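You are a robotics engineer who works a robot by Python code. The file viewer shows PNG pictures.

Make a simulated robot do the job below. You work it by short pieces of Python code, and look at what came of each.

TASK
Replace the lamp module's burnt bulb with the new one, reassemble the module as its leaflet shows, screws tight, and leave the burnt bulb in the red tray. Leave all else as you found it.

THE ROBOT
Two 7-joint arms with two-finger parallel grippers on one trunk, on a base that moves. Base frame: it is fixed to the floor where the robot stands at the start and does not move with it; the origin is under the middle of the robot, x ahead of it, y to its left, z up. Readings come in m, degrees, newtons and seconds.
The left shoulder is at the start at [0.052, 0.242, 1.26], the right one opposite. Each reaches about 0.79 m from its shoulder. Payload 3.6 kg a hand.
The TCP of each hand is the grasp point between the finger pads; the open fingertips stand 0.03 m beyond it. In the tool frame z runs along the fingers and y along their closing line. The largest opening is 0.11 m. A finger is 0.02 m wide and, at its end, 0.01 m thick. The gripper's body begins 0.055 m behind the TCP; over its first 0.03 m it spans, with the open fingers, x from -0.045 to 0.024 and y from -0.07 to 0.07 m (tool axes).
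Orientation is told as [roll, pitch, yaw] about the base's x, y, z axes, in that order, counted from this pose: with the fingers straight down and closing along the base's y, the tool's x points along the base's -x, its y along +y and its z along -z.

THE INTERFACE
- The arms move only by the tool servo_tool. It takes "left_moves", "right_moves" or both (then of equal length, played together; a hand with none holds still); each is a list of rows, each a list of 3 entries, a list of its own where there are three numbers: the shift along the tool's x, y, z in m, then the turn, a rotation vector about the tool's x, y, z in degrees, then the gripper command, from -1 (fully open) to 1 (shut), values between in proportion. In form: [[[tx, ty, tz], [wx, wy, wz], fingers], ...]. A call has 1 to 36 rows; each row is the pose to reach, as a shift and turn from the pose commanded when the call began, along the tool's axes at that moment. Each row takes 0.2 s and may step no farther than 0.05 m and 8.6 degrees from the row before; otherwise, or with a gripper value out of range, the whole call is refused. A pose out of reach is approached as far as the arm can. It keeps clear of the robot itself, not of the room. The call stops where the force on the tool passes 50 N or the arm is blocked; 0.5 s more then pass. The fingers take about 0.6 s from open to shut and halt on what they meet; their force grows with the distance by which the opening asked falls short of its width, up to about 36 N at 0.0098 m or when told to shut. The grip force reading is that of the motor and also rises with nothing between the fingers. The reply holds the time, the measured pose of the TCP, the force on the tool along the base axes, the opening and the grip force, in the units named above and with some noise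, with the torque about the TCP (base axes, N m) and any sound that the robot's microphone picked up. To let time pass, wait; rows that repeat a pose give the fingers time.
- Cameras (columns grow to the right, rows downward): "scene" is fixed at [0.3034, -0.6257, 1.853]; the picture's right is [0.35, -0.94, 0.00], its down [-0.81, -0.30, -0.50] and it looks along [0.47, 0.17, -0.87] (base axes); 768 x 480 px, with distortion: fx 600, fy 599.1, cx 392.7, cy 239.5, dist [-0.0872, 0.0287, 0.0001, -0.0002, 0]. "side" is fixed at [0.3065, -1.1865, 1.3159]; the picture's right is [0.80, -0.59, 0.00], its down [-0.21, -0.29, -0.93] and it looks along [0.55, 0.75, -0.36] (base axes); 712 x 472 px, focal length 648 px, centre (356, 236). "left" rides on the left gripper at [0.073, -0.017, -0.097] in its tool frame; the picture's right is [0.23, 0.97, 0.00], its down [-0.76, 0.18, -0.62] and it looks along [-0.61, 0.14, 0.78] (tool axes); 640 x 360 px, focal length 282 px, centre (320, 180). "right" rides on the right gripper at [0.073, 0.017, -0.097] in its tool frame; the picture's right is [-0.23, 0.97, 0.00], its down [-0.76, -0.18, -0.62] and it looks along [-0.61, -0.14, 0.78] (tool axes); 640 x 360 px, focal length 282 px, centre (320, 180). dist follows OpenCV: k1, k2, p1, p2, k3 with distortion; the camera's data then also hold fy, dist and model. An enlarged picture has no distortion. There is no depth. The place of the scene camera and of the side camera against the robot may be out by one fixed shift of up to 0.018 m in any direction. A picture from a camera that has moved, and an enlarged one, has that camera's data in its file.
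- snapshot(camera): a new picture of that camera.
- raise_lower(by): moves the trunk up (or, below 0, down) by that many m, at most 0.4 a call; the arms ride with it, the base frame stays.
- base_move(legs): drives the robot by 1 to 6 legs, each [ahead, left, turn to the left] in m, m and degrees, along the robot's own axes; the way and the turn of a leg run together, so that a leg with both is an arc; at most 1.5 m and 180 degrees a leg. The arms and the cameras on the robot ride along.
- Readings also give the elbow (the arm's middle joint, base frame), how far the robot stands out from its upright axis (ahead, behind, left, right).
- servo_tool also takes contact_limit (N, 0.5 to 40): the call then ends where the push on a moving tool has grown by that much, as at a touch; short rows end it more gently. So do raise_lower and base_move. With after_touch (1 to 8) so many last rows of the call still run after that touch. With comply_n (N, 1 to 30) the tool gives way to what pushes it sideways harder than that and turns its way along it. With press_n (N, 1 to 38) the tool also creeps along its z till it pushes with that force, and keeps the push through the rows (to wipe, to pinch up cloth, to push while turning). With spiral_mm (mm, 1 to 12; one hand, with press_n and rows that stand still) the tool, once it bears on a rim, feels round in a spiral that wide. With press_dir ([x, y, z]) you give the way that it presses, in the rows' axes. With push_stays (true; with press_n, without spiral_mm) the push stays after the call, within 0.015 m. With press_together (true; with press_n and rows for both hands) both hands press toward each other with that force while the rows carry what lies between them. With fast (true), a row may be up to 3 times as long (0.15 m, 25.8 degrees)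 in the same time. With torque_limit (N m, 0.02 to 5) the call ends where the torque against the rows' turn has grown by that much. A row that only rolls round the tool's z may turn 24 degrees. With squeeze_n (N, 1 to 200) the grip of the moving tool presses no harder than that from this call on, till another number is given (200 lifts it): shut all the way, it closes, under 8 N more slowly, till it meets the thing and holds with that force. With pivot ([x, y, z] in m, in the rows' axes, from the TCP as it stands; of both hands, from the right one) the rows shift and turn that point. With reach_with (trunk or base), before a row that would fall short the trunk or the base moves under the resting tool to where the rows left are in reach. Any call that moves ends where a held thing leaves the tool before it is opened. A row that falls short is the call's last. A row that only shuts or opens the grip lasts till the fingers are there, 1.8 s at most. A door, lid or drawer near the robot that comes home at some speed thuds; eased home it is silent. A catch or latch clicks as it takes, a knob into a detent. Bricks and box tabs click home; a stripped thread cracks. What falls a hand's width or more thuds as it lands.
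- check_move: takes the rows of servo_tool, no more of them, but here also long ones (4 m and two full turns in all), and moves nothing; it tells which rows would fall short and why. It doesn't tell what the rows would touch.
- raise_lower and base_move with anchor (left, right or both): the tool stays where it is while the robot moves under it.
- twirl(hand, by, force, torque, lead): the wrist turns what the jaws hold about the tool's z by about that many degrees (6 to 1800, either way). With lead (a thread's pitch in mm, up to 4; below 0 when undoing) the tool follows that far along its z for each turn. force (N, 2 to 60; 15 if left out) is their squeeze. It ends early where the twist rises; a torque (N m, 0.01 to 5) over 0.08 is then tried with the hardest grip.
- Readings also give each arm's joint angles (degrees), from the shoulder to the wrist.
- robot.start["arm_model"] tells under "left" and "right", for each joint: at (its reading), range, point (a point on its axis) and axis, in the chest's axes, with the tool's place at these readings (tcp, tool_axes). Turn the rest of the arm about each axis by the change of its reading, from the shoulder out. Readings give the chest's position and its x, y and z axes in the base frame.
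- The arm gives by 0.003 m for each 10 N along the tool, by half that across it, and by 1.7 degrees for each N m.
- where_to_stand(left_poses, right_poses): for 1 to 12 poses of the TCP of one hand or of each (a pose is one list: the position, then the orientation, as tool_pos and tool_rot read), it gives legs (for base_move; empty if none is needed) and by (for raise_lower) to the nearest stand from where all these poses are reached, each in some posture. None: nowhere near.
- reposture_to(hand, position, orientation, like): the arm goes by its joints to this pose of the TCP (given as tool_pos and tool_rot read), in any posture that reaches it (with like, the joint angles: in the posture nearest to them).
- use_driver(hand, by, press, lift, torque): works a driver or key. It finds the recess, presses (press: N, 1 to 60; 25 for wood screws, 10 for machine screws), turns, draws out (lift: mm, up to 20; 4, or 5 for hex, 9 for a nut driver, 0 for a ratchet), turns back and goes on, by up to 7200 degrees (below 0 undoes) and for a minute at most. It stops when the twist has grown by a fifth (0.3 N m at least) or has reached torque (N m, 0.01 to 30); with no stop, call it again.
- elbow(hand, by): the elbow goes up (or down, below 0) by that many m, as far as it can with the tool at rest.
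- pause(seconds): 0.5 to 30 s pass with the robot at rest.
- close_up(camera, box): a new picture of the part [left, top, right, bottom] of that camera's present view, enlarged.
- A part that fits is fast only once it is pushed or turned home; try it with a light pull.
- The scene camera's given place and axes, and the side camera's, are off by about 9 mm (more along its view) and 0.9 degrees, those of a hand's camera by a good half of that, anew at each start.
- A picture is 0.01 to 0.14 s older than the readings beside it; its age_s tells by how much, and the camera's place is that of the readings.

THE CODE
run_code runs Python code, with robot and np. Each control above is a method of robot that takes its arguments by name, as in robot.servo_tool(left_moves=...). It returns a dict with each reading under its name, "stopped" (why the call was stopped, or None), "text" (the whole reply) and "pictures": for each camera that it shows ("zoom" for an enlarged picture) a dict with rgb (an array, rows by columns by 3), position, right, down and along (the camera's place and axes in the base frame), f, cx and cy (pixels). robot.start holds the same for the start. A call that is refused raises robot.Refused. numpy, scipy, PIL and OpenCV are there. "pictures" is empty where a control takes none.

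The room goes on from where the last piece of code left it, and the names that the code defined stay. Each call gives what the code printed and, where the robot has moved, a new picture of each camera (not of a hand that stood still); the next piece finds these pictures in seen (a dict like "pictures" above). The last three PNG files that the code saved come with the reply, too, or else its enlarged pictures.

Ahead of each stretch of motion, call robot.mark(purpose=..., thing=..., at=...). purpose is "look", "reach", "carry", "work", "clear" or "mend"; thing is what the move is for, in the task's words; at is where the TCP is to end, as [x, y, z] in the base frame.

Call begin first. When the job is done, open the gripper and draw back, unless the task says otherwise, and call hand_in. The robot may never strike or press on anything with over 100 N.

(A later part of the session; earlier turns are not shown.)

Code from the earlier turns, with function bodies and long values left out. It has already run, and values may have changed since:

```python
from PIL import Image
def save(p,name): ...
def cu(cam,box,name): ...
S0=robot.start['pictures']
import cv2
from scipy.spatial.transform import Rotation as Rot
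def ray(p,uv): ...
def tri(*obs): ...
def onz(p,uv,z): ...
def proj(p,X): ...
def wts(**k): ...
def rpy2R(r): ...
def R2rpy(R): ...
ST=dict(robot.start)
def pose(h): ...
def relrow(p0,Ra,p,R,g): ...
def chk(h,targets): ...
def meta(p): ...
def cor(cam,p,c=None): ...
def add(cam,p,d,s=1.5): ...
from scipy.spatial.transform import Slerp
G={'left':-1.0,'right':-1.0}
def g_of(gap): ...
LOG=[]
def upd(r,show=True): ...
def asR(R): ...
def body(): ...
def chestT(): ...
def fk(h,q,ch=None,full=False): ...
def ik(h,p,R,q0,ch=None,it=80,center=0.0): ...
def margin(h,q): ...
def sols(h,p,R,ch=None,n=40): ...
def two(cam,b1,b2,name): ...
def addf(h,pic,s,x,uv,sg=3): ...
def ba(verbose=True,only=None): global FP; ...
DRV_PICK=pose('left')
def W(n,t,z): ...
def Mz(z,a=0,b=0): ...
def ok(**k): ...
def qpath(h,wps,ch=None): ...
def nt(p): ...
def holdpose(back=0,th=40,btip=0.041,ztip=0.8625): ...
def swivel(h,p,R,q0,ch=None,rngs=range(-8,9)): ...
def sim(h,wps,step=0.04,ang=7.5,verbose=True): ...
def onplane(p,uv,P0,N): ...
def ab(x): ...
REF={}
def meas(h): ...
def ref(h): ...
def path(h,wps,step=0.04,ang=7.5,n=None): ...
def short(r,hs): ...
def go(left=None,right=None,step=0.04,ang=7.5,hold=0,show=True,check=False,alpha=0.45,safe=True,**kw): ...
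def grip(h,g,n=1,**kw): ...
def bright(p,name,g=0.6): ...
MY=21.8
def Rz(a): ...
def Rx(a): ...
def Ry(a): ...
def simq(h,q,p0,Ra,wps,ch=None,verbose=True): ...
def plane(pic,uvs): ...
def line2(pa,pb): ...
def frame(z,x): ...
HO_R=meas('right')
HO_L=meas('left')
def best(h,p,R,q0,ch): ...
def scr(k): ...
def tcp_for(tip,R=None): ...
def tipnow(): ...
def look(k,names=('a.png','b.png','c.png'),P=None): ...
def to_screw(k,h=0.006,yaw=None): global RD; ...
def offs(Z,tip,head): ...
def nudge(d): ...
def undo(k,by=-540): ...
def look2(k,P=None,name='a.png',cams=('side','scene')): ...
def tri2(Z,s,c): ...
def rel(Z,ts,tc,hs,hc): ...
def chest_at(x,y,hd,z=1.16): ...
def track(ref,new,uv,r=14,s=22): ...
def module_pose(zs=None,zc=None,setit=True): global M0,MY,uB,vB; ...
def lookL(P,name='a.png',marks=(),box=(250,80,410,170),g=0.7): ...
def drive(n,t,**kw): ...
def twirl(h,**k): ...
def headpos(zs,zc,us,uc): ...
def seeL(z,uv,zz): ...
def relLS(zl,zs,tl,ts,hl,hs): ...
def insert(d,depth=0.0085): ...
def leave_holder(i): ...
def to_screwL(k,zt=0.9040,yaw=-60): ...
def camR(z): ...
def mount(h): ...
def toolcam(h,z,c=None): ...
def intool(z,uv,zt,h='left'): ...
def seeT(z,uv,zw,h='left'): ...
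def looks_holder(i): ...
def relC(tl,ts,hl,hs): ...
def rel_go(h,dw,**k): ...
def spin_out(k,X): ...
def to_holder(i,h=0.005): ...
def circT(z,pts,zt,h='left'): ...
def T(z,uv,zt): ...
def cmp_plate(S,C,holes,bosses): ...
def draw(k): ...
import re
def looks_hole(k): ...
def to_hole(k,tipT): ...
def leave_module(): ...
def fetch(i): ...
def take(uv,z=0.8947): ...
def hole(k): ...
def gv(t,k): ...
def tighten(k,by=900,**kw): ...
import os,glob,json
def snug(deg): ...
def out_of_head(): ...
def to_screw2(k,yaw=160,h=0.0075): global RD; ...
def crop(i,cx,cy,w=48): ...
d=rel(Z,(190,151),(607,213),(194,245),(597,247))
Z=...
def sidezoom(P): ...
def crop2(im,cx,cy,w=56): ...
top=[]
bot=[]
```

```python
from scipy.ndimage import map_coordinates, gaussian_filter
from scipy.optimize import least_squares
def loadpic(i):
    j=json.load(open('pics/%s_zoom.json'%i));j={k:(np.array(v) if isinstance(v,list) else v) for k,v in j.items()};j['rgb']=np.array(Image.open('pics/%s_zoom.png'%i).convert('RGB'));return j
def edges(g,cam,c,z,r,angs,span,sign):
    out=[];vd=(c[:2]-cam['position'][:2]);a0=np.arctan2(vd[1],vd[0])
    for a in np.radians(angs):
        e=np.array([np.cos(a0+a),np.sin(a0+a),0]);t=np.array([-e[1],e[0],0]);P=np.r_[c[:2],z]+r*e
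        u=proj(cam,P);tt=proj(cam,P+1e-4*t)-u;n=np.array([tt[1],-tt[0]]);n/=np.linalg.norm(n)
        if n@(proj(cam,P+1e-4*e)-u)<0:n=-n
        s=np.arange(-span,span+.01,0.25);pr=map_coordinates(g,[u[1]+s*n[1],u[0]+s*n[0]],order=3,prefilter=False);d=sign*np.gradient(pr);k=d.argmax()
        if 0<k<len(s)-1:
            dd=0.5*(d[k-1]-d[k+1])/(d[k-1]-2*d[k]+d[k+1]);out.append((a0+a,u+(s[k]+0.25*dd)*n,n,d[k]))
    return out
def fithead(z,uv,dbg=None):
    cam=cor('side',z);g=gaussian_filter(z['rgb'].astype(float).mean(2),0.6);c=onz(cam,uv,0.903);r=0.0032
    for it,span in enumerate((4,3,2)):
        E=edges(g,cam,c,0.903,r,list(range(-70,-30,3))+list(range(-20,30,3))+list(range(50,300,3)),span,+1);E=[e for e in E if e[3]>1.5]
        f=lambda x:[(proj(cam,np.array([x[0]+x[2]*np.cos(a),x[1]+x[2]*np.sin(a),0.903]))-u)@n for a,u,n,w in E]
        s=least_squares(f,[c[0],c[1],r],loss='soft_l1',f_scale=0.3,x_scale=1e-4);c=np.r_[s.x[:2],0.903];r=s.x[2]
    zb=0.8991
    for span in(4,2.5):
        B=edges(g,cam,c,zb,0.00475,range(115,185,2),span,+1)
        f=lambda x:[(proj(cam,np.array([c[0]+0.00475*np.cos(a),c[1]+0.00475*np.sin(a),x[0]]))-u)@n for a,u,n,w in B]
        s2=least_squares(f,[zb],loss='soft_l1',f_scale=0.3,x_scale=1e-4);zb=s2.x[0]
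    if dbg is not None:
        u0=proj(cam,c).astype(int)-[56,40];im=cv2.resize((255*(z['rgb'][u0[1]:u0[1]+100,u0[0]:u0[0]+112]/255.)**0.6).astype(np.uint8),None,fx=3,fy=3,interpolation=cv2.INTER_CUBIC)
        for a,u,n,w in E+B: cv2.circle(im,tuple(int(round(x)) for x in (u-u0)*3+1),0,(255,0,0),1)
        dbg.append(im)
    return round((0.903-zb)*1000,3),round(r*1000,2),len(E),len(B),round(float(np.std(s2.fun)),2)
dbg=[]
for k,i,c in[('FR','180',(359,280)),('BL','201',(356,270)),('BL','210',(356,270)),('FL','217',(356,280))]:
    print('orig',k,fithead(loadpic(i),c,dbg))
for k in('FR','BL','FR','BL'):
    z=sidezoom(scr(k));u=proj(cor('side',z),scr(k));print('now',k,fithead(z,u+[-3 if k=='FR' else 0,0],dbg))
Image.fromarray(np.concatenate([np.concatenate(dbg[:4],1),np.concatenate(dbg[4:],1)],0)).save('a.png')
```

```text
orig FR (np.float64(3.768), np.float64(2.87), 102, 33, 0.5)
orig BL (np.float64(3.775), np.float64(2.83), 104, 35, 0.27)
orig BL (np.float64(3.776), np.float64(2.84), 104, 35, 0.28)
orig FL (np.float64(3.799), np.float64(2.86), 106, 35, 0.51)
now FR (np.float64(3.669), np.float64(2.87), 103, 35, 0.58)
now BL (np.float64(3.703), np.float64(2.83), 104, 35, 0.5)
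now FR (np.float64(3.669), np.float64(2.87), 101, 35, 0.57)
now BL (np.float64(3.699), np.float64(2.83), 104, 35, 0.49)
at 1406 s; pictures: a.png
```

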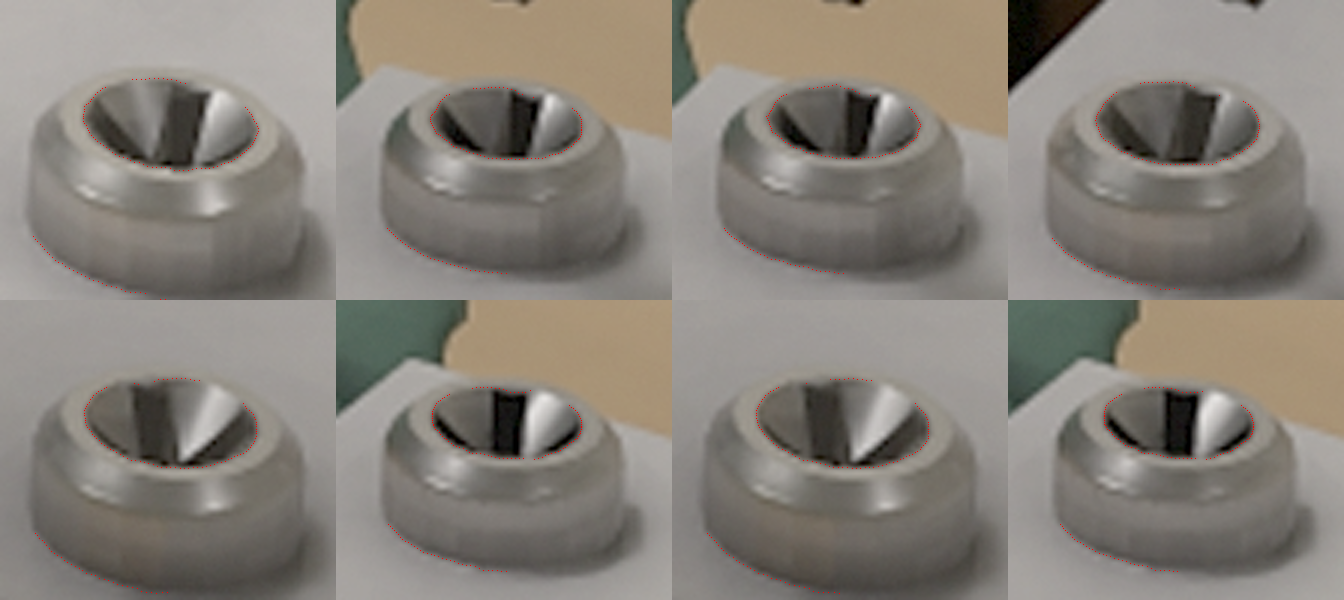

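```python
for e in LOG:
    t=e if isinstance(e,str) else (e.get('text') if isinstance(e,dict) else str(e))
    ls=[l for l in t.split('\n') if re.search(r'sound|heard|crack|click|thud|pop',l)]
    if ls: print(gv(t,'time'),ls)
for e in LOG:
    t=e if isinstance(e,str) else (e.get('text') if isinstance(e,dict) else str(e))
    tt=gv(t,'time')
    if tt and float(tt)<80:
        print(tt,'L',gv(t,'left_tool_pos'),gv(t,'left_tool_rot'),gv(t,'left_finger_gap'),[round(x) for x in eval(gv(t,'left_joint angles'))],'|R',gv(t,'right_tool_pos'),gv(t,'right_tool_rot'),gv(t,'right_finger_gap'),gv(t,'right_ft_force'),[round(x) for x in eval(gv(t,'right_joint angles'))],gv(t,'robot x, y, heading'),eval(gv(t,'chest position'))[2])
```

```text
L [0.7183, 0.0505, 0.8842] [0.0, 0.0, 22.2] 0.0265 [112, 8, -96, 73, 130, -105, 113] |R [0.6714, -0.2034, 1.0695] [0.2, 0.0, 22.5] 0.1098 [-0.1, -0.2, 0.3] [141, 47, -100, 100, 161, -127, 83] [0.1435, -0.0309, 7.3] 1.0646
21.1 L [0.5501, 0.1687, 1.0398] [-0.3, 0.2, 19.9] 0.0264 [137, 40, -93, 117, 158, -115, 128] |R [0.6718, -0.2035, 1.0693] [0.2, 0.0, 22.5] 0.1098 [1.0, -0.2, 0.0] [141, 47, -100, 100, 161, -126, 83] [0.1436, -0.0309, 7.3] 1.0673
24.2 L [0.6584, -0.3436, 1.0391] [-0.4, 0.1, 18.8] 0.0264 [137, 40, -93, 117, 157, -115, 128] |R [0.7715, -0.7185, 1.0708] [0.3, -0.1, 21.6] 0.1098 [-0.3, -0.7, 0.0] [141, 47, -100, 100, 161, -126, 83] [0.2506, -0.5355, 6.0] 1.0671
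28.0 L [0.6584, -0.3436, 1.0391] [-0.4, 0.1, 18.8] 0.0264 [137, 40, -93, 117, 157, -115, 128] |R [0.8596, -0.6527, 0.9885] [0.2, 0.1, 112.2] 0.0399 [-1.1, 0.4, 0.8] [110, 31, -74, 81, 143, -138, -2] [0.2506, -0.5351, 6.0] 1.07
29.4 L [0.6585, -0.3436, 1.0391] [-0.4, 0.1, 18.8] 0.0264 [137, 40, -93, 117, 157, -115, 128] |R [0.8605, -0.6501, 0.9691] [-0.1, -0.3, 112.0] 0.0301 [0.5, 0.1, -0.3] [106, 31, -73, 82, 140, -136, -3] [0.2506, -0.5351, 6.0] 1.07
29.9 L [0.6586, -0.3434, 1.0389] [-0.4, 0.1, 18.8] 0.0264 [137, 40, -93, 117, 157, -115, 128] |R [0.861, -0.6501, 0.9691] [0.0, -0.3, 112.0] 0.0132 [2.0, 0.4, 1.1] [106, 31, -73, 82, 140, -136, -3] [0.2506, -0.5351, 6.0] 1.07
31.5 L [0.6588, -0.3436, 1.039] [-0.4, 0.2, 18.8] 0.0264 [137, 40, -93, 117, 157, -115, 128] |R [0.8614, -0.6502, 0.9832] [0.0, -0.3, 112.0] 0.0132 [0.4, 0.5, -5.7] [109, 31, -74, 81, 142, -137, -3] [0.2506, -0.5351, 6.0] 1.0699
35.5 L [0.5928, -0.4163, 0.8946] [-0.1, 0.2, -83.8] 0.0264 [96, 27, -76, 134, 137, -130, 63] |R [0.834, -0.6833, 0.9701] [0.1, 0.1, 112.1] 0.0132 [-0.2, -0.1, -6.5] [107, 39, -74, 92, 142, -135, -1] [0.2506, -0.5351, 6.0] 1.07
37.2 L [0.5945, -0.4192, 0.8801] [-0.1, -0.2, -84.4] 0.0264 [93, 27, -77, 134, 134, -130, 62] |R [0.8341, -0.6832, 0.97] [0.2, 0.1, 112.1] 0.0132 [0.0, -0.7, -6.3] [107, 39, -74, 92, 142, -135, -1] [0.2506, -0.5351, 6.0] 1.0699
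38.2 L [0.5945, -0.4196, 0.8802] [-0.1, -0.2, -84.4] 0.0264 [93, 26, -77, 134, 134, -129, 62] |R [0.834, -0.6832, 0.9699] [0.2, 0.1, 112.1] 0.0132 [-0.5, -0.2, -5.8] [107, 39, -74, 92, 142, -135, -1] [0.2506, -0.5351, 6.0] 1.0699
39.2 L [0.5945, -0.4195, 0.8802] [-0.1, -0.2, -84.4] 0.0264 [93, 26, -77, 134, 134, -129, 62] |R [0.8339, -0.6835, 0.9704] [0.1, 0.0, 112.1] 0.0132 [0.5, -0.4, -4.7] [107, 39, -74, 92, 142, -135, -1] [0.2506, -0.5351, 6.0] 1.0699
39.8 L [0.5949, -0.4193, 0.8801] [0.1, -0.1, -84.3] 0.0493 [93, 26, -77, 134, 134, -129, 62] |R [0.8339, -0.6836, 0.9704] [0.1, 0.0, 112.1] 0.0132 [0.4, 0.3, -4.1] [107, 39, -74, 92, 142, -135, -2] [0.2506, -0.5351, 6.0] 1.07
42.5 L [0.7977, -0.5963, 1.0078] [0.2, -49.8, -68.1] 0.1098 [78, -2, -42, 96, 91, -103, 30] |R [0.8335, -0.6835, 0.9701] [0.0, -0.3, 111.9] 0.0132 [1.4, 0.2, -0.1] [107, 39, -74, 92, 142, -135, -2] [0.2506, -0.5351, 6.0] 1.068
44.3 L [0.7972, -0.5966, 1.0075] [0.4, -50.0, -68.1] 0.1098 [129, 14, -107, 96, 116, -32, 13] |R [0.8331, -0.6827, 0.97] [0.0, -0.2, 111.9] 0.0132 [-0.3, -1.0, 0.1] [106, 39, -74, 92, 142, -135, -2] [0.2505, -0.5351, 6.0] 1.0704
45.5 L [0.8102, -0.6222, 0.9673] [-0.4, -49.9, -67.7] 0.1098 [126, 8, -109, 91, 114, -29, 12] |R [0.8341, -0.6831, 0.9689] [0.0, -0.2, 111.9] 0.0132 [-0.3, -1.0, -0.5] [108, 39, -75, 93, 144, -136, -1] [0.2506, -0.5351, 6.0] 1.0636
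48.7 L [0.8107, -0.6258, 0.901] [-0.1, -50.2, -68.1] 0.1098 [122, 6, -116, 90, 104, -19, 14] |R [0.834, -0.683, 0.9689] [0.0, -0.2, 111.9] 0.0132 [0.0, 0.2, -0.5] [109, 39, -75, 93, 144, -136, -1] [0.2506, -0.5351, 6.0] 1.0614
50.2 L [0.8117, -0.6264, 0.8815] [-0.1, -50.2, -68.2] 0.1098 [120, 4, -117, 89, 101, -17, 15] |R [0.834, -0.683, 0.9689] [0.0, -0.2, 111.9] 0.0132 [-0.5, -0.3, -0.5] [109, 39, -75, 93, 144, -136, -1] [0.2506, -0.5351, 6.0] 1.0614
50.9 L [0.8112, -0.6259, 0.8802] [-0.2, -49.7, -67.7] 0.1098 [121, 4, -119, 90, 100, -16, 17] |R [0.834, -0.683, 0.9689] [0.0, -0.2, 111.9] 0.0132 [0.0, -1.2, -0.6] [109, 39, -75, 93, 144, -136, -1] [0.2506, -0.5351, 6.0] 1.0613
51.9 L [0.8108, -0.6257, 0.8802] [0.1, -49.7, -68.2] 0.1039 [122, 4, -119, 90, 100, -16, 18] |R [0.8344, -0.683, 0.9689] [0.0, -0.1, 111.7] 0.0132 [1.8, 0.2, -1.5] [109, 39, -75, 93, 144, -136, -1] [0.2506, -0.5351, 6.0] 1.0613
53.7 L [0.8115, -0.6257, 0.8802] [0.1, -49.6, -67.9] 0.1039 [121, 4, -119, 90, 100, -16, 18] |R [0.8342, -0.6838, 0.9798] [0.0, 0.1, 112.0] 0.0132 [-0.3, 0.4, -1.0] [111, 39, -76, 92, 146, -137, 0] [0.2506, -0.5351, 6.0] 1.0614
56.3 L [0.8116, -0.6257, 0.8802] [0.1, -49.6, -67.9] 0.1039 [122, 4, -119, 90, 100, -16, 18] |R [0.6598, -0.7177, 0.947] [0.1, 0.1, 112.0] 0.0132 [-0.8, 0.6, -1.2] [117, 60, -83, 136, 147, -121, 13] [0.2506, -0.5351, 6.0] 1.0614
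58.2 L [0.8115, -0.6258, 0.8802] [0.1, -49.6, -67.9] 0.1039 [122, 4, -119, 90, 100, -16, 18] |R [0.6594, -0.7169, 0.9321] [0.0, 0.1, 112.0] 0.0132 [0.1, -0.2, -1.2] [114, 60, -83, 137, 143, -119, 13] [0.2506, -0.5351, 6.0] 1.0613
59.3 L [0.8115, -0.6257, 0.8802] [0.1, -49.6, -67.9] 0.1039 [122, 4, -119, 90, 100, -16, 18] |R [0.6594, -0.7169, 0.9319] [0.1, 0.1, 112.0] 0.0353 [0.4, -0.9, 0.2] [114, 60, -83, 137, 143, -119, 13] [0.2506, -0.5351, 6.0] 1.0614
61.2 L [0.8115, -0.6257, 0.8802] [0.1, -49.6, -67.9] 0.1039 [122, 4, -119, 90, 100, -16, 18] |R [0.8349, -0.6845, 0.9952] [0.0, -0.1, 112.1] 0.0404 [-0.2, -0.5, 0.5] [118, 39, -82, 91, 147, -132, -5] [0.2505, -0.5352, 6.0] 1.0614
62.6 L [0.8115, -0.6257, 0.8802] [0.1, -49.6, -67.9] 0.1039 [122, 4, -119, 90, 100, -16, 18] |R [0.8321, -0.6856, 0.9519] [0.1, 0.1, 111.7] 0.0286 [-0.6, 0.0, -0.4] [111, 41, -81, 94, 140, -127, -6] [0.2506, -0.5351, 6.0] 1.0614
63.2 L [0.8097, -0.6247, 0.8795] [0.0, -49.6, -68.3] 0.1039 [122, 4, -118, 90, 100, -17, 17] |R [0.8338, -0.6856, 0.952] [0.1, 0.1, 111.7] 0.0147 [1.5, -0.1, 0.3] [111, 41, -81, 94, 140, -127, -6] [0.2506, -0.5352, 6.0] 1.0613
65.1 L [0.8115, -0.6252, 0.8803] [0.1, -49.5, -68.1] 0.1039 [122, 4, -119, 90, 100, -16, 18] |R [0.8345, -0.6854, 0.9675] [0.1, 0.1, 111.7] 0.0147 [-0.5, -0.6, -0.1] [114, 40, -82, 93, 143, -129, -6] [0.2506, -0.5351, 6.0] 1.0614
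67.0 L [0.8115, -0.6251, 0.8803] [0.1, -49.5, -68.1] 0.1039 [122, 4, -119, 90, 100, -16, 18] |R [0.936, -0.655, 0.8974] [0.1, 0.1, 111.7] 0.0147 [0.4, -0.3, -0.1] [102, 22, -75, 59, 123, -125, -26] [0.2506, -0.5351, 6.0] 1.0615
68.5 L [0.8115, -0.6251, 0.8803] [0.1, -49.5, -68.1] 0.1039 [122, 4, -119, 90, 100, -16, 18] |R [0.9351, -0.6555, 0.889] [0.1, 0.1, 111.7] 0.0147 [-0.1, 0.4, 1.0] [102, 22, -74, 59, 122, -124, -27] [0.2506, -0.5351, 6.0] 1.0614
71.6 L [0.8115, -0.6252, 0.8803] [0.1, -49.5, -68.1] 0.1039 [122, 4, -119, 90, 100, -16, 18] |R [0.6619, -0.7189, 0.9515] [0.0, 0.2, 112.1] 0.0147 [-0.6, 0.2, -1.0] [118, 60, -83, 136, 148, -121, 13] [0.2506, -0.5352, 6.0] 1.0615
73.4 L [0.8115, -0.6252, 0.8803] [0.1, -49.5, -68.1] 0.1039 [122, 4, -119, 90, 100, -16, 18] |R [0.6579, -0.7193, 0.9458] [0.0, 0.2, 112.1] 0.0147 [0.3, -0.2, -1.1] [117, 61, -83, 137, 146, -120, 12] [0.2506, -0.5351, 6.0] 1.0615
74.2 L [0.8114, -0.6252, 0.8803] [0.1, -49.5, -68.1] 0.1039 [122, 4, -119, 90, 100, -16, 18] |R [0.6589, -0.7204, 0.9428] [0.0, 0.1, 112.3] 0.0277 [-0.3, 0.6, -0.3] [117, 61, -83, 137, 146, -120, 12] [0.2506, -0.5351, 6.0] 1.0614
76.3 L [0.8115, -0.6252, 0.8804] [0.1, -49.5, -68.1] 0.1039 [122, 4, -119, 90, 100, -16, 18] |R [0.8328, -0.6843, 0.9769] [0.2, -0.2, 111.7] 0.04 [0.6, 0.1, -0.3] [115, 40, -82, 92, 144, -129, -6] [0.2505, -0.5352, 6.0] 1.0615
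77.8 L [0.8115, -0.6252, 0.8803] [0.1, -49.5, -68.1] 0.1039 [122, 4, -119, 90, 100, -16, 18] |R [0.8353, -0.6854, 0.9399] [0.0, -0.1, 111.8] 0.036 [-0.2, -0.2, -0.4] [110, 41, -81, 94, 137, -125, -8] [0.2506, -0.5351, 6.0] 1.0615
78.4 L [0.8115, -0.6252, 0.8803] [0.1, -49.5, -68.1] 0.1039 [122, 4, -119, 90, 100, -16, 18] |R [0.8348, -0.6849, 0.94] [-0.5, 0.0, 111.8] 0.0249 [0.6, -0.1, 0.7] [110, 41, -81, 95, 137, -125, -7] [0.2506, -0.5351, 6.0] 1.0615
at 1406 s; pictures: none, as the robot has not moved
```

```python
for e in LOG:
    t=e if isinstance(e,str) else (e.get('text') if isinstance(e,dict) else str(e))
    ls=[l for l in t.split('\n') if re.search(r'sound|heard|crack|click|thud|pop',l)]
    if ls: print(gv(t,'time'),ls)
for e in LOG:
    t=e if isinstance(e,str) else (e.get('text') if isinstance(e,dict) else str(e))
    tt=gv(t,'time')
    if tt and float(tt)<21:
        print(tt,'L',gv(t,'left_tool_pos'),gv(t,'left_tool_rot'),gv(t,'left_finger_gap'),[round(x) for x in eval(gv(t,'left_joint angles'))],gv(t,'robot x, y, heading'),eval(gv(t,'chest position'))[2])
print(HO_R,HO_L,DRV_PICK)
```

```text
53.7 ['heard: pop']
65.1 ['heard: pop']
2.9 L [0.5587, -0.0004, 1.2383] [0.0, 0.1, 21.6] 0.0701 [114, -6, -92, 38, 151, -128, 113] [0.0026, -0.0004, 0.0] 1.2612
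5.9 L [0.558, 0.0003, 1.0401] [0.0, 0.0, 21.6] 0.0701 [130, 5, -95, 68, 154, -119, 125] [0.0025, -0.0004, 0.0] 1.064
11.2 L [0.5591, -0.0001, 1.0394] [0.0, 0.1, 21.6] 0.0701 [130, 5, -95, 68, 154, -119, 125] [0.0026, -0.0004, 0.0] 1.0661
14.2 L [0.6994, 0.0415, 1.0392] [0.0, -0.1, 29.0] 0.0701 [130, 5, -95, 68, 154, -119, 125] [0.1437, -0.0309, 7.3] 1.0647
16.2 L [0.7179, 0.0515, 0.9059] [0.3, 0.1, 23.7] 0.0551 [114, 8, -96, 72, 134, -107, 115] [0.1436, -0.0309, 7.3] 1.0646
17.9 L [0.7186, 0.0504, 0.8844] [-0.2, -0.3, 22.2] 0.0549 [112, 8, -96, 74, 130, -104, 113] [0.1436, -0.0309, 7.3] 1.0646
18.7 L [0.7183, 0.0505, 0.8842] [0.0, 0.0, 22.2] 0.0265 [112, 8, -96, 73, 130, -105, 113] [0.1435, -0.0309, 7.3] 1.0646
(array([ 0.7012, -0.5122,  1.0904]), array([[-0.9936, -0.0772, -0.0829],
       [-0.1132,  0.6992,  0.706 ],
       [ 0.0035,  0.7108, -0.7034]])) (array([ 0.6941, -0.4664,  1.0722]), array([[ 0.0865, -0.9936,  0.0722],
       [-0.7474, -0.1127, -0.6547],
       [ 0.6587,  0.0026, -0.7524]])) (array([0.7183, 0.0505, 0.8842]), array([[-0.9259, -0.3778,  0.    ],
       [-0.3778,  0.9259,  0.    ],
       [ 0.    ,  0.    , -1.    ]]))
at 1406 s; pictures: none, as the robot has not moved
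```

```python
D=np.array([-0.015,0.005,0.085])
HR=(HO_R[0]+D,HO_R[1]);HL=(HO_L[0]+D-0.0012*HO_R[1][:,2],HO_L[1])
preL=HL[0]-0.07*HL[1][:,2]
pL,RL=meas('left');pR,RR=meas('right')
qL=simq('left',ST['left_joint angles'],pL,RL,[(pL+[0,0,0.05],RL),(pL+[-0.01,0.015,0.11],RL),(np.array([0.71,-0.48,1.07]),rpy2R([0,-15,-125])),(np.array([0.66,-0.39,1.15]),rpy2R([0,0,-170])),(preL,HL[1]),(HL[0],HL[1])])
qR=simq('right',ST['right_joint angles'],pR,RR,[(pR+[0,0,0.035],RR),(np.array([0.79,-0.72,1.135]),rpy2R([0,0,30])),(HR[0],HR[1]),(HR[0]-0.085*HR[1][:,2],HR[1])])
# clearance in the joint last stretch
def hand_pts(p,R,gap):
    P=[[x,s*(gap/2+t),z] for x in(-.01,.01) for s in(-1,1) for t in(0,.012) for z in(-.05,-.02,0,.015,.03)]+[[x,y,z] for x in(-.045,.024) for y in(-.07,0,.07) for z in(-.055,-.1)]+[[.085,0,-.1]]
    return p+np.array(P)@R.T
def drv_d(P,p,R):
    Q=(P-p)@R;z=np.clip(Q[:,2],-0.05,0.171);rad=np.where(z<0.058,0.015,0.003);return (np.linalg.norm(Q-np.c_[0*z,0*z,z],axis=1)-rad).min()
a=(np.array([0.66,-0.39,1.15]),rpy2R([0,0,-170]));b=(np.array([0.79,-0.72,1.135]),rpy2R([0,0,30]))
sL=Slerp([0,1],Rot.from_matrix([a[1],HL[1]]));sR=Slerp([0,1],Rot.from_matrix([b[1],HR[1]]))
print([round(drv_d(hand_pts(a[0]+(preL-a[0])*s,sL(s).as_matrix(),0.05),b[0]+(HR[0]-b[0])*s,sR(s).as_matrix()),3) for s in np.linspace(0,1,11)])
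```

```text
left [ 0.744 -0.705  0.932] q [  96.    3. -107.   70.  123.  -30.  -22.] elb [ 0.58 -0.32  1.14] minz 1.12 m 26 e 0.000
   left [ 0.736 -0.689  0.992] q [ 105.    8. -107.   79.  124.  -31.  -15.] elb [ 0.58 -0.3   1.19] minz 1.12 m 26 e 0.000
   left [ 0.654 -0.554  1.07 ] q [ 120.   15. -103.   88.  152.  -93.  -37.] elb [ 0.56 -0.26  1.27] minz 1.12 m 12 e 0.000
   left [ 0.614 -0.459  1.15 ] q [ 129.   29.  -94.  105.  156. -115.  -63.] elb [ 0.51 -0.19  1.31] minz 1.12 m 8 e 0.000
   left [ 0.625 -0.487  1.211] q [  94.   33.  -46.  106.  144. -110. -156.] elb [ 0.54 -0.16  1.16] minz 1.12 m 8 e 0.000
   left [ 0.625 -0.533  1.158] q [  87.   27.  -49.  110.  132. -105. -156.] elb [ 0.55 -0.19  1.13] minz 1.12 m 8 e 0.000
   right [ 0.712 -0.737  1.104] q [ 128.   35. -108.   93.  145. -105.   58.] elb [ 0.51 -0.96  1.29] minz 1.28 m 19 e 0.000
   right [ 0.708 -0.801  1.135] q [ 134.   42. -111.   90.  152. -113.   58.] elb [ 0.49 -0.99  1.3 ] minz 1.28 m 12 e 0.000
   right [ 0.627 -0.578  1.175] q [128.  39. -98. 110. 149. -59.  78.] elb [ 0.5  -0.97  1.29] minz 1.28 m 7 e 0.000
   right [ 0.628 -0.639  1.235] q [133.  47. -96. 105. 161. -74.  78.] elb [ 0.47 -1.    1.3 ] minz 1.28 m 3 e 0.000
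[np.float64(0.267), np.float64(0.249), np.float64(0.233), np.float64(0.212), np.float64(0.193), np.float64(0.168), np.float64(0.145), np.float64(0.111), np.float64(0.088), np.float64(0.068), np.float64(0.048)]
at 1406 s; pictures: none, as the robot has not moved
```

```python
robot.mark(purpose='clear',thing='lamp module and screw',at=[0.79,-0.72,1.135])
REF.clear();pL,RL=meas('left');pR,RR=meas('right')
r=robot.servo_tool(right_moves=[[[0,0,-0.004],[0,0,0],1.0],[[0,0,-0.014],[0,0,0],1.0],[[0,0,-0.026],[0,0,0],1.0],[[0,0,-0.035],[0,0,0],1.0]],left_moves=[[[0,0,0],[0,0,0],1.0],[[0,0,0],[0,0,0],-1.0],[[0,0,0],[0,0,0],-1.0],[[0,0,0],[0,0,0],-1.0]]);upd(r,False);G['left']=-1.0;short(r,['left','right'])
pL,RL=meas('left')
wl=[(pL+[0,0,0.05],RL,None),(pL+[-0.01,0.015,0.11],RL,None),(np.array([0.71,-0.48,1.07]),rpy2R([0,-15,-125]),g_of(0.08)),(np.array([0.66,-0.39,1.15]),rpy2R([0,0,-170]),g_of(0.06))]
wr=[(np.array([0.80,-0.70,1.125]),rpy2R([0,0,33]),None),(np.array([0.79,-0.72,1.135]),rpy2R([0,0,30]),None)]
print(go(left=wl,right=wr,check=True,step=0.03))
assert ST['left_finger_gap']>0.107
go(left=wl,right=wr,step=0.03)
zc71=robot.close_up(camera='scene',box=[465,235,585,325])['pictures']['zoom'];bright(zc71,'c.png',0.6)
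zs71=robot.close_up(camera='side',box=[395,295,525,385])['pictures']['zoom'];bright(zs71,'b.png',0.7)
module_pose(zs71,zc71)
```

```text
t 1407.3 
   left [0.8174, -0.6223, 0.8814] [-0.1, -49.5, -72.7] F [0.5, 0.8, -0.2] T [0.02, -0.01, 0.0] gap 0.11 0.0 q [89, 1, -106, 64, 122, -28, -27] elbz 1.1025
   right [0.7866, -0.6555, 1.1046] [-0.3, -1.9, 35.4] F [-0.3, 0.4, -1.3] T [0.0, 0.0, -0.02] gap 0.0289 36.2 q [128, 35, -108, 92, 145, -105, 58] elbz 1.2906
every row is in reach
t 1412.0 
   left [0.6569, -0.3886, 1.1509] [0.2, 0.0, -170.0] F [0.3, 0.0, -0.2] T [0.02, 0.0, 0.03] gap 0.0603 0.1 q [127, 29, -93, 105, 155, -115, -62] elbz 1.31
   right [0.7915, -0.7199, 1.135] [0.1, 0.2, 30.4] F [-0.1, -0.1, -0.6] T [-0.01, -0.01, 0.01] gap 0.0289 36.0 q [132, 41, -111, 90, 151, -112, 57] elbz 1.3038
module [ 0.8332 -0.6806] yaw 17.39 moved [-0.     -0.0001] n 7 res 0.0002
at 1412 s; pictures: scene, right, left, side, c.png, b.png
```

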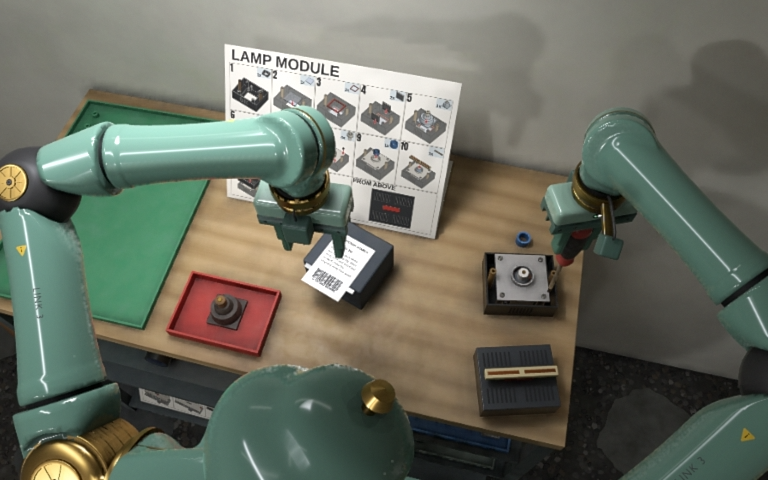

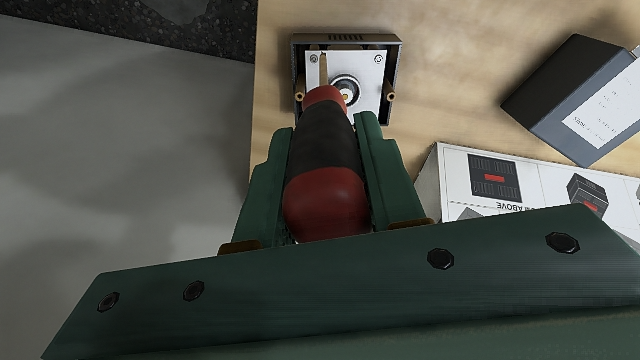

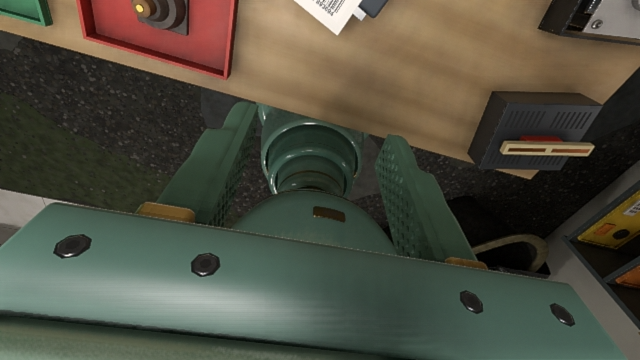

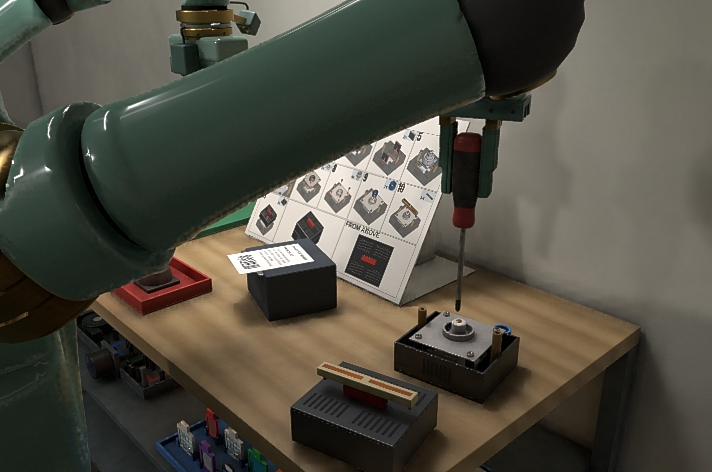

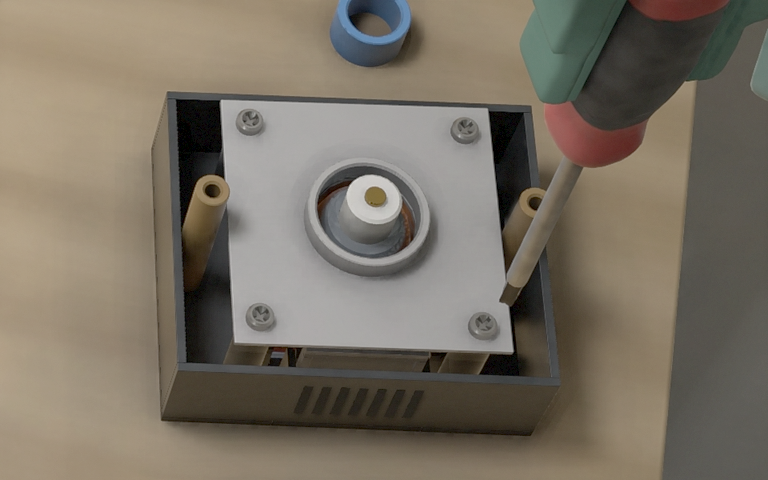

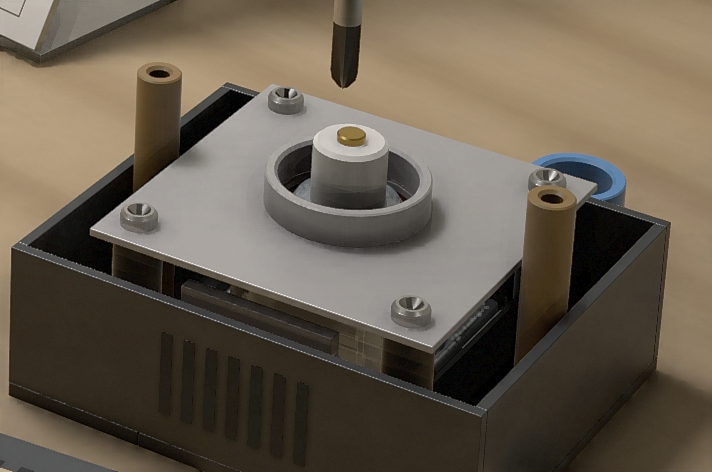

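```python
z=sidezoom(scr('FL'));u=proj(cor('side',z),scr('FL'));hFL=fithead(z,u+[-2,0]);print('FL',hFL)
if hFL[0]<3.77:
    robot.mark(purpose='carry',thing='screwdriver (hand it to the left hand)',at=list(HR[0]))
    wl=[(preL,HL[1],g_of(0.05))];wr=[(HR[0],HR[1],None)]
    t=go(left=wl,right=wr,check=True,step=0.025,ang=6);print(t)
    if 'every row' in t: go(left=wl,right=wr,step=0.025,ang=6)
    zl72=robot.close_up(camera='left',box=[170,0,490,200])['pictures']['zoom'];bright(zl72,'a.png',0.7)
```

```text
FL (np.float64(3.688), np.float64(2.84), 109, 34, 0.57)
every row is in reach
t 1416.1 
   left [0.6748, -0.4162, 1.2108] [0.0, 41.1, 96.5] F [0.4, -0.5, 0.0] T [0.02, 0.01, -0.01] gap 0.0502 0.1 q [91, 32, -44, 106, 143, -111, -155] elbz 1.1611
   right [0.6872, -0.5068, 1.1751] [45.1, 0.6, 6.3] F [-0.6, -0.2, 0.5] T [-0.04, -0.01, -0.01] gap 0.0289 36.2 q [125, 39, -97, 109, 147, -59, 78] elbz 1.2882
at 1416 s; pictures: scene, right, left, side, a.png
```

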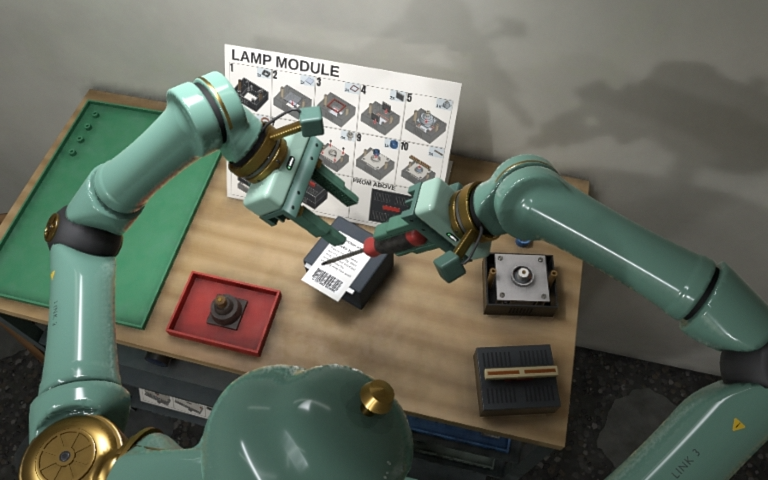

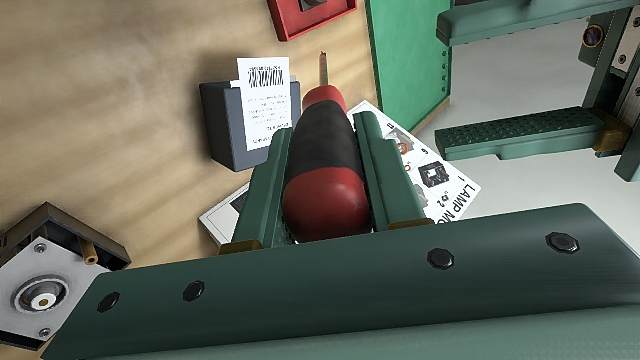

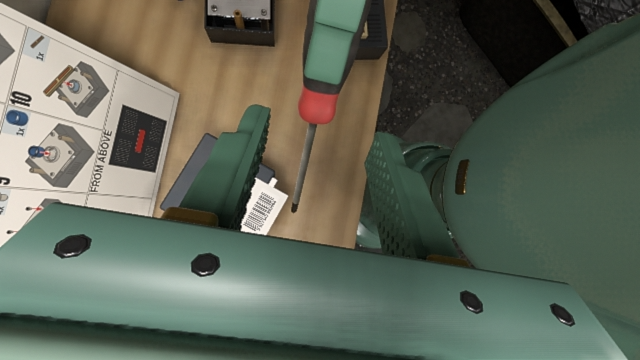

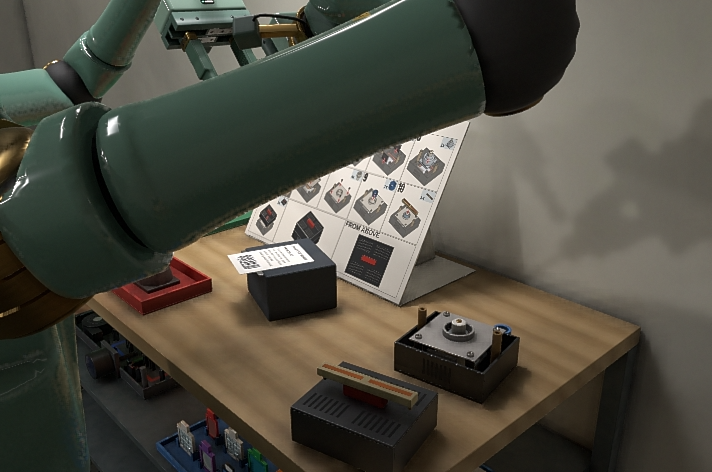

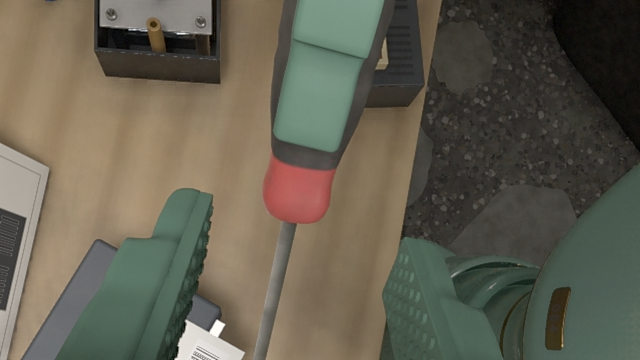

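```python
a=intool(zl72,(300,185),0.0896);b=intool(zl72,(261,355),0.0896);print(a,b)
p,R=meas('left');pr,Rr_=meas('right');print('neck by readings',R.T@(pr+Rr_@np.array([0.0018,0,0.0445])-p))
robot.mark(purpose='reach',thing='screwdriver (take it by the neck)',at=list(HL[0]))
relL=HO_R[1].T@(HO_L[0]-HO_R[0])+[0,0,-0.0012]
tg=pr+Rr_@relL;dy=(R.T@(tg-p))[1];tg=tg+R[:,1]*(a[1]-dy)*0.7;print(R.T@(tg-p))
go(left=[(tg-0.02*R[:,2],Rr_@HO_R[1].T@HO_L[1],None),(tg,None,g_of(0.044))],step=0.008,contact_limit=5)
zl73=robot.close_up(camera='left',box=[170,0,490,200])['pictures']['zoom'];bright(zl73,'a.png',0.7)
```

```text
[-0.0073  0.      0.0896] [-0.0954  0.0011  0.0896]
neck by readings [ 0.001  -0.      0.0899]
[-0.0003 -0.0001  0.0703]
t 1419.5 
   left [0.6789, -0.4633, 1.1586] [0.8, 41.4, 96.5] F [0.8, -0.3, 0.0] T [0.0, -0.02, -0.02] gap 0.0446 0.1 q [84, 26, -46, 109, 131, -106, -155] elbz 1.1248
at 1420 s; pictures: scene, left, side, a.png
```

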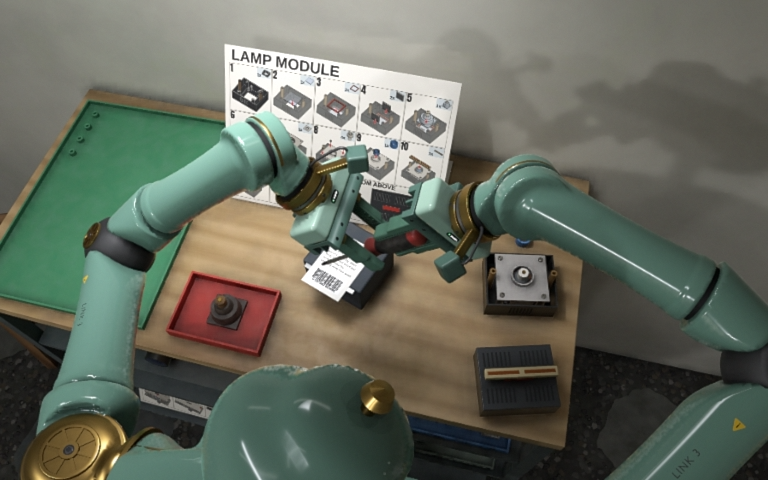

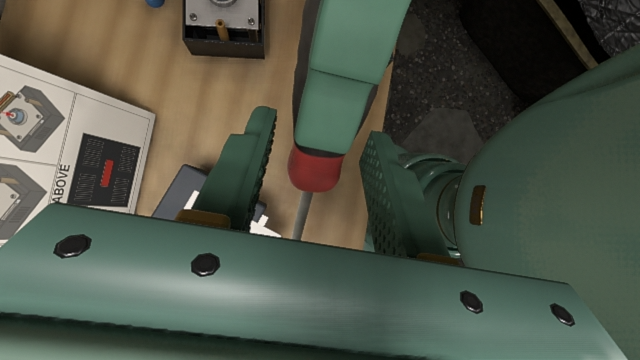

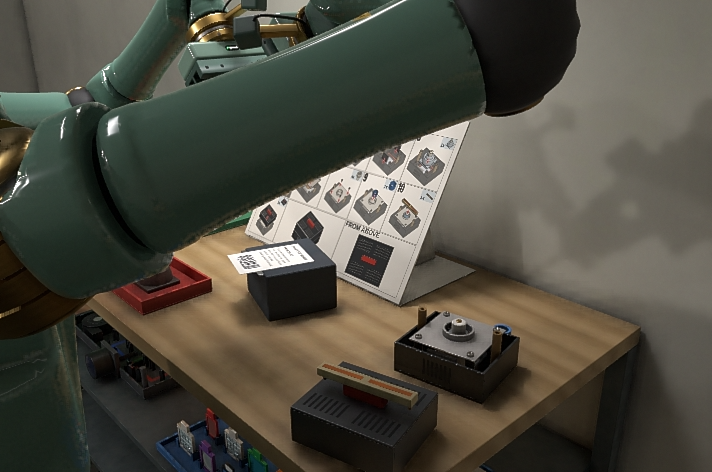

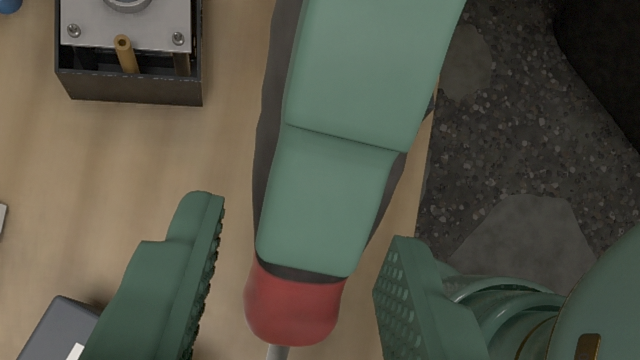

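```python
r=grip('left',1.0,2);short(r,['right'])
cur=robot.snapshot(camera='left')['pictures']['left']['rgb']
olds=[]
for f in sorted(os.listdir('pics')):
    if f.endswith('_left.json') and 135<int(f[:3])<175:
        j=json.load(open('pics/'+f));olds.append((f,np.round(j['position'],3).tolist()))
print(olds)
Image.fromarray(cur).save('a.png')
```

```text
t 1420.3 
   left [0.6794, -0.4635, 1.1585] [0.5, 41.4, 96.6] F [2.1, 1.5, 0.0] T [0.03, -0.12, 0.09] gap 0.0269 36.3 q [84, 26, -46, 109, 131, -106, -155] elbz 1.1248
t 1420.3 
   right [0.6867, -0.5072, 1.1752] [45.3, 0.5, 6.5] F [-1.9, -0.7, -0.1] T [-0.01, 0.2, 0.02] gap 0.0289 36.7 q [125, 39, -97, 109, 147, -59, 78] elbz 1.2867
[('136_left.json', [0.751, -0.518, 0.887]), ('140_left.json', [0.751, -0.518, 0.887]), ('145_left.json', [0.572, -0.348, 1.027]), ('150_left.json', [0.711, -0.455, 1.195]), ('157_left.json', [0.711, -0.455, 1.195]), ('164_left.json', [0.703, -0.416, 1.239]), ('170_left.json', [0.707, -0.416, 1.318])]
at 1420 s; pictures: scene, left, side, a.png
```

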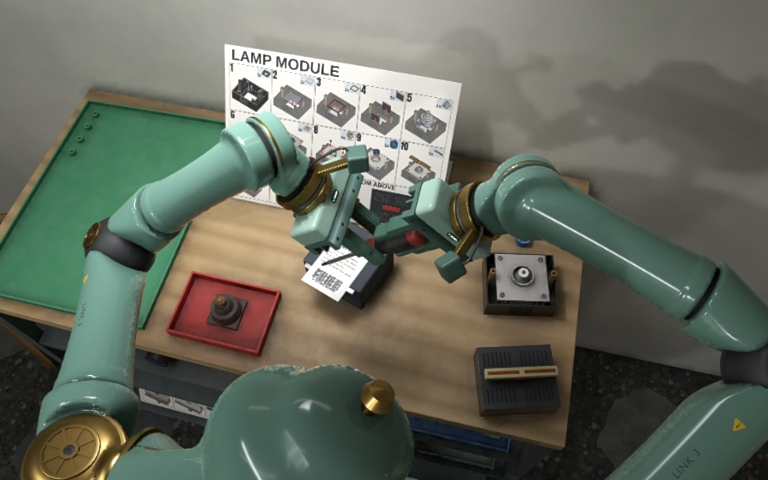

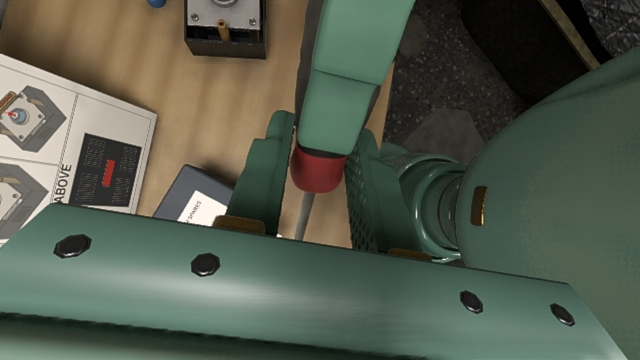

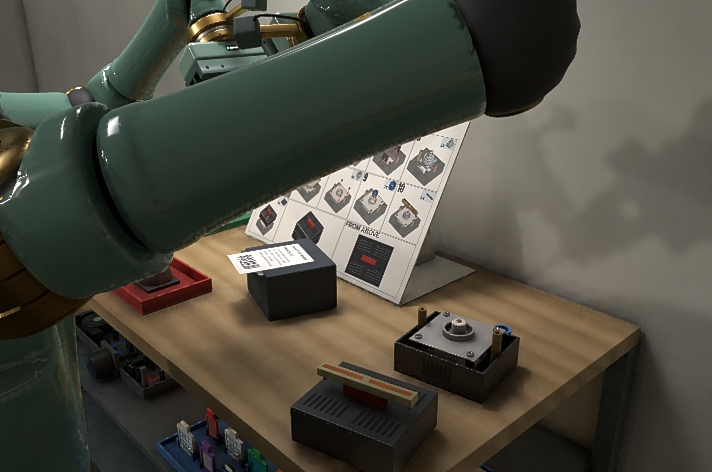

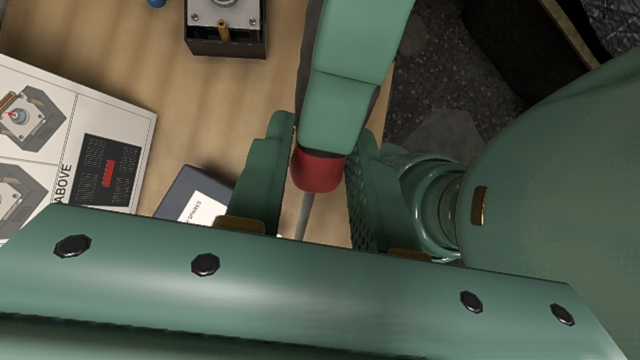

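```python
robot.mark(purpose='clear',thing='screwdriver',at=list(HR[0]-0.085*HR[1][:,2]))
grip('right',g_of(0.055),2)
REF.clear();p,R=meas('right')
go(right=[(p-0.085*R[:,2],None,None)],step=0.02)
zsl=robot.close_up(camera='scene',box=[500,222,548,258])['pictures']['zoom'];bright(zsl,'c.png',0.7)
zsl2=robot.close_up(camera='side',box=[480,312,528,344])['pictures']['zoom'];bright(zsl2,'b.png',0.7)
SL=np.array([0.9358,-0.6655,0.8875]);Rs=rpy2R([0,0,MY+90])
pL,RL=meas('left');pR,RR=meas('right')
qL=simq('left',ST['left_joint angles'],pL,RL,[(np.array([0.70,-0.36,1.14]),rpy2R([0,0,-165]))])
qR=simq('right',ST['right_joint angles'],pR,RR,[(np.array([0.80,-0.66,1.13]),rpy2R([15,0,55])),(SL+[0,0,0.09],Rs),(SL,Rs),(SL+[0,0,0.08],Rs),(Mz(0.97),Rs),(Mz(0.94),Rs),(Mz(0.99),Rs),(np.array([0.658,-0.7197,0.99]),Rs),(np.array([0.658,-0.7197,0.93]),Rs)])
```

```text
t 1421.1 
   right [0.6859, -0.5081, 1.175] [45.3, 0.2, 6.5] F [-0.4, 0.3, -0.7] T [0.02, 0.0, 0.0] gap 0.0549 0.1 q [125, 39, -97, 109, 147, -59, 78] elbz 1.2894
t 1422.7 
   right [0.6937, -0.5667, 1.2356] [45.5, 0.3, 6.5] F [0.3, -0.4, 0.1] T [-0.03, -0.02, 0.0] gap 0.0549 0.0 q [129, 47, -92, 105, 159, -75, 79] elbz 1.289
   left [ 0.657 -0.433  1.14 ] q [ 123.   30.  -92.   98.  152. -119.  -63.] elb [ 0.52 -0.18  1.29] minz 1.13 m 12 e 0.000
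   right [ 0.724 -0.743  1.13 ] q [ 108.   33.  -78.   75.  163. -140.   54.] elb [ 0.54 -0.94  1.22] minz 1.22 m 0 e 0.001
   right [ 0.858 -0.763  0.977] q [  87.    9.  -44.   34.   91. -128.  -39.] elb [ 0.58 -0.82  1.13] minz 1.12 m 0 e 0.001
   right [ 0.858 -0.763  0.888] q [  82.    6.  -47.   25.   81. -109.  -53.] elb [ 0.57 -0.81  1.1 ] minz 1.10 m 0 e 0.001
   right [ 0.858 -0.763  0.967] q [  86.    9.  -43.   34.   90. -126.  -41.] elb [ 0.58 -0.82  1.12] minz 1.10 m 0 e 0.001
   right [ 0.755 -0.767  0.97 ] q [  72.   28.  -47.   83.  122. -149.    1.] elb [ 0.53 -0.92  1.06] minz 1.06 m 0 e 0.001
   right [ 0.755 -0.767  0.94 ] q [  66.   26.  -44.   83.  114. -148.   -4.] elb [ 0.52 -0.92  1.04] minz 1.04 m 0 e 0.001
   right [ 0.755 -0.767  0.99 ] q [  75.   29.  -49.   83.  126. -151.    3.] elb [ 0.54 -0.93  1.08] minz 1.04 m 0 e 0.001
   right [ 0.576 -0.787  0.99 ] q [  70.   54.  -54.  130.  138. -140.   23.] elb [ 0.46 -1.03  1.09] minz 1.04 m 0 e 0.001
   right [ 0.576 -0.787  0.93 ] q [  55.   52.  -50.  129.  124. -138.   17.] elb [ 0.44 -1.03  1.04] minz 1.04 m 0 e 0.001
at 1423 s; pictures: scene, right, side, c.png, b.png
```

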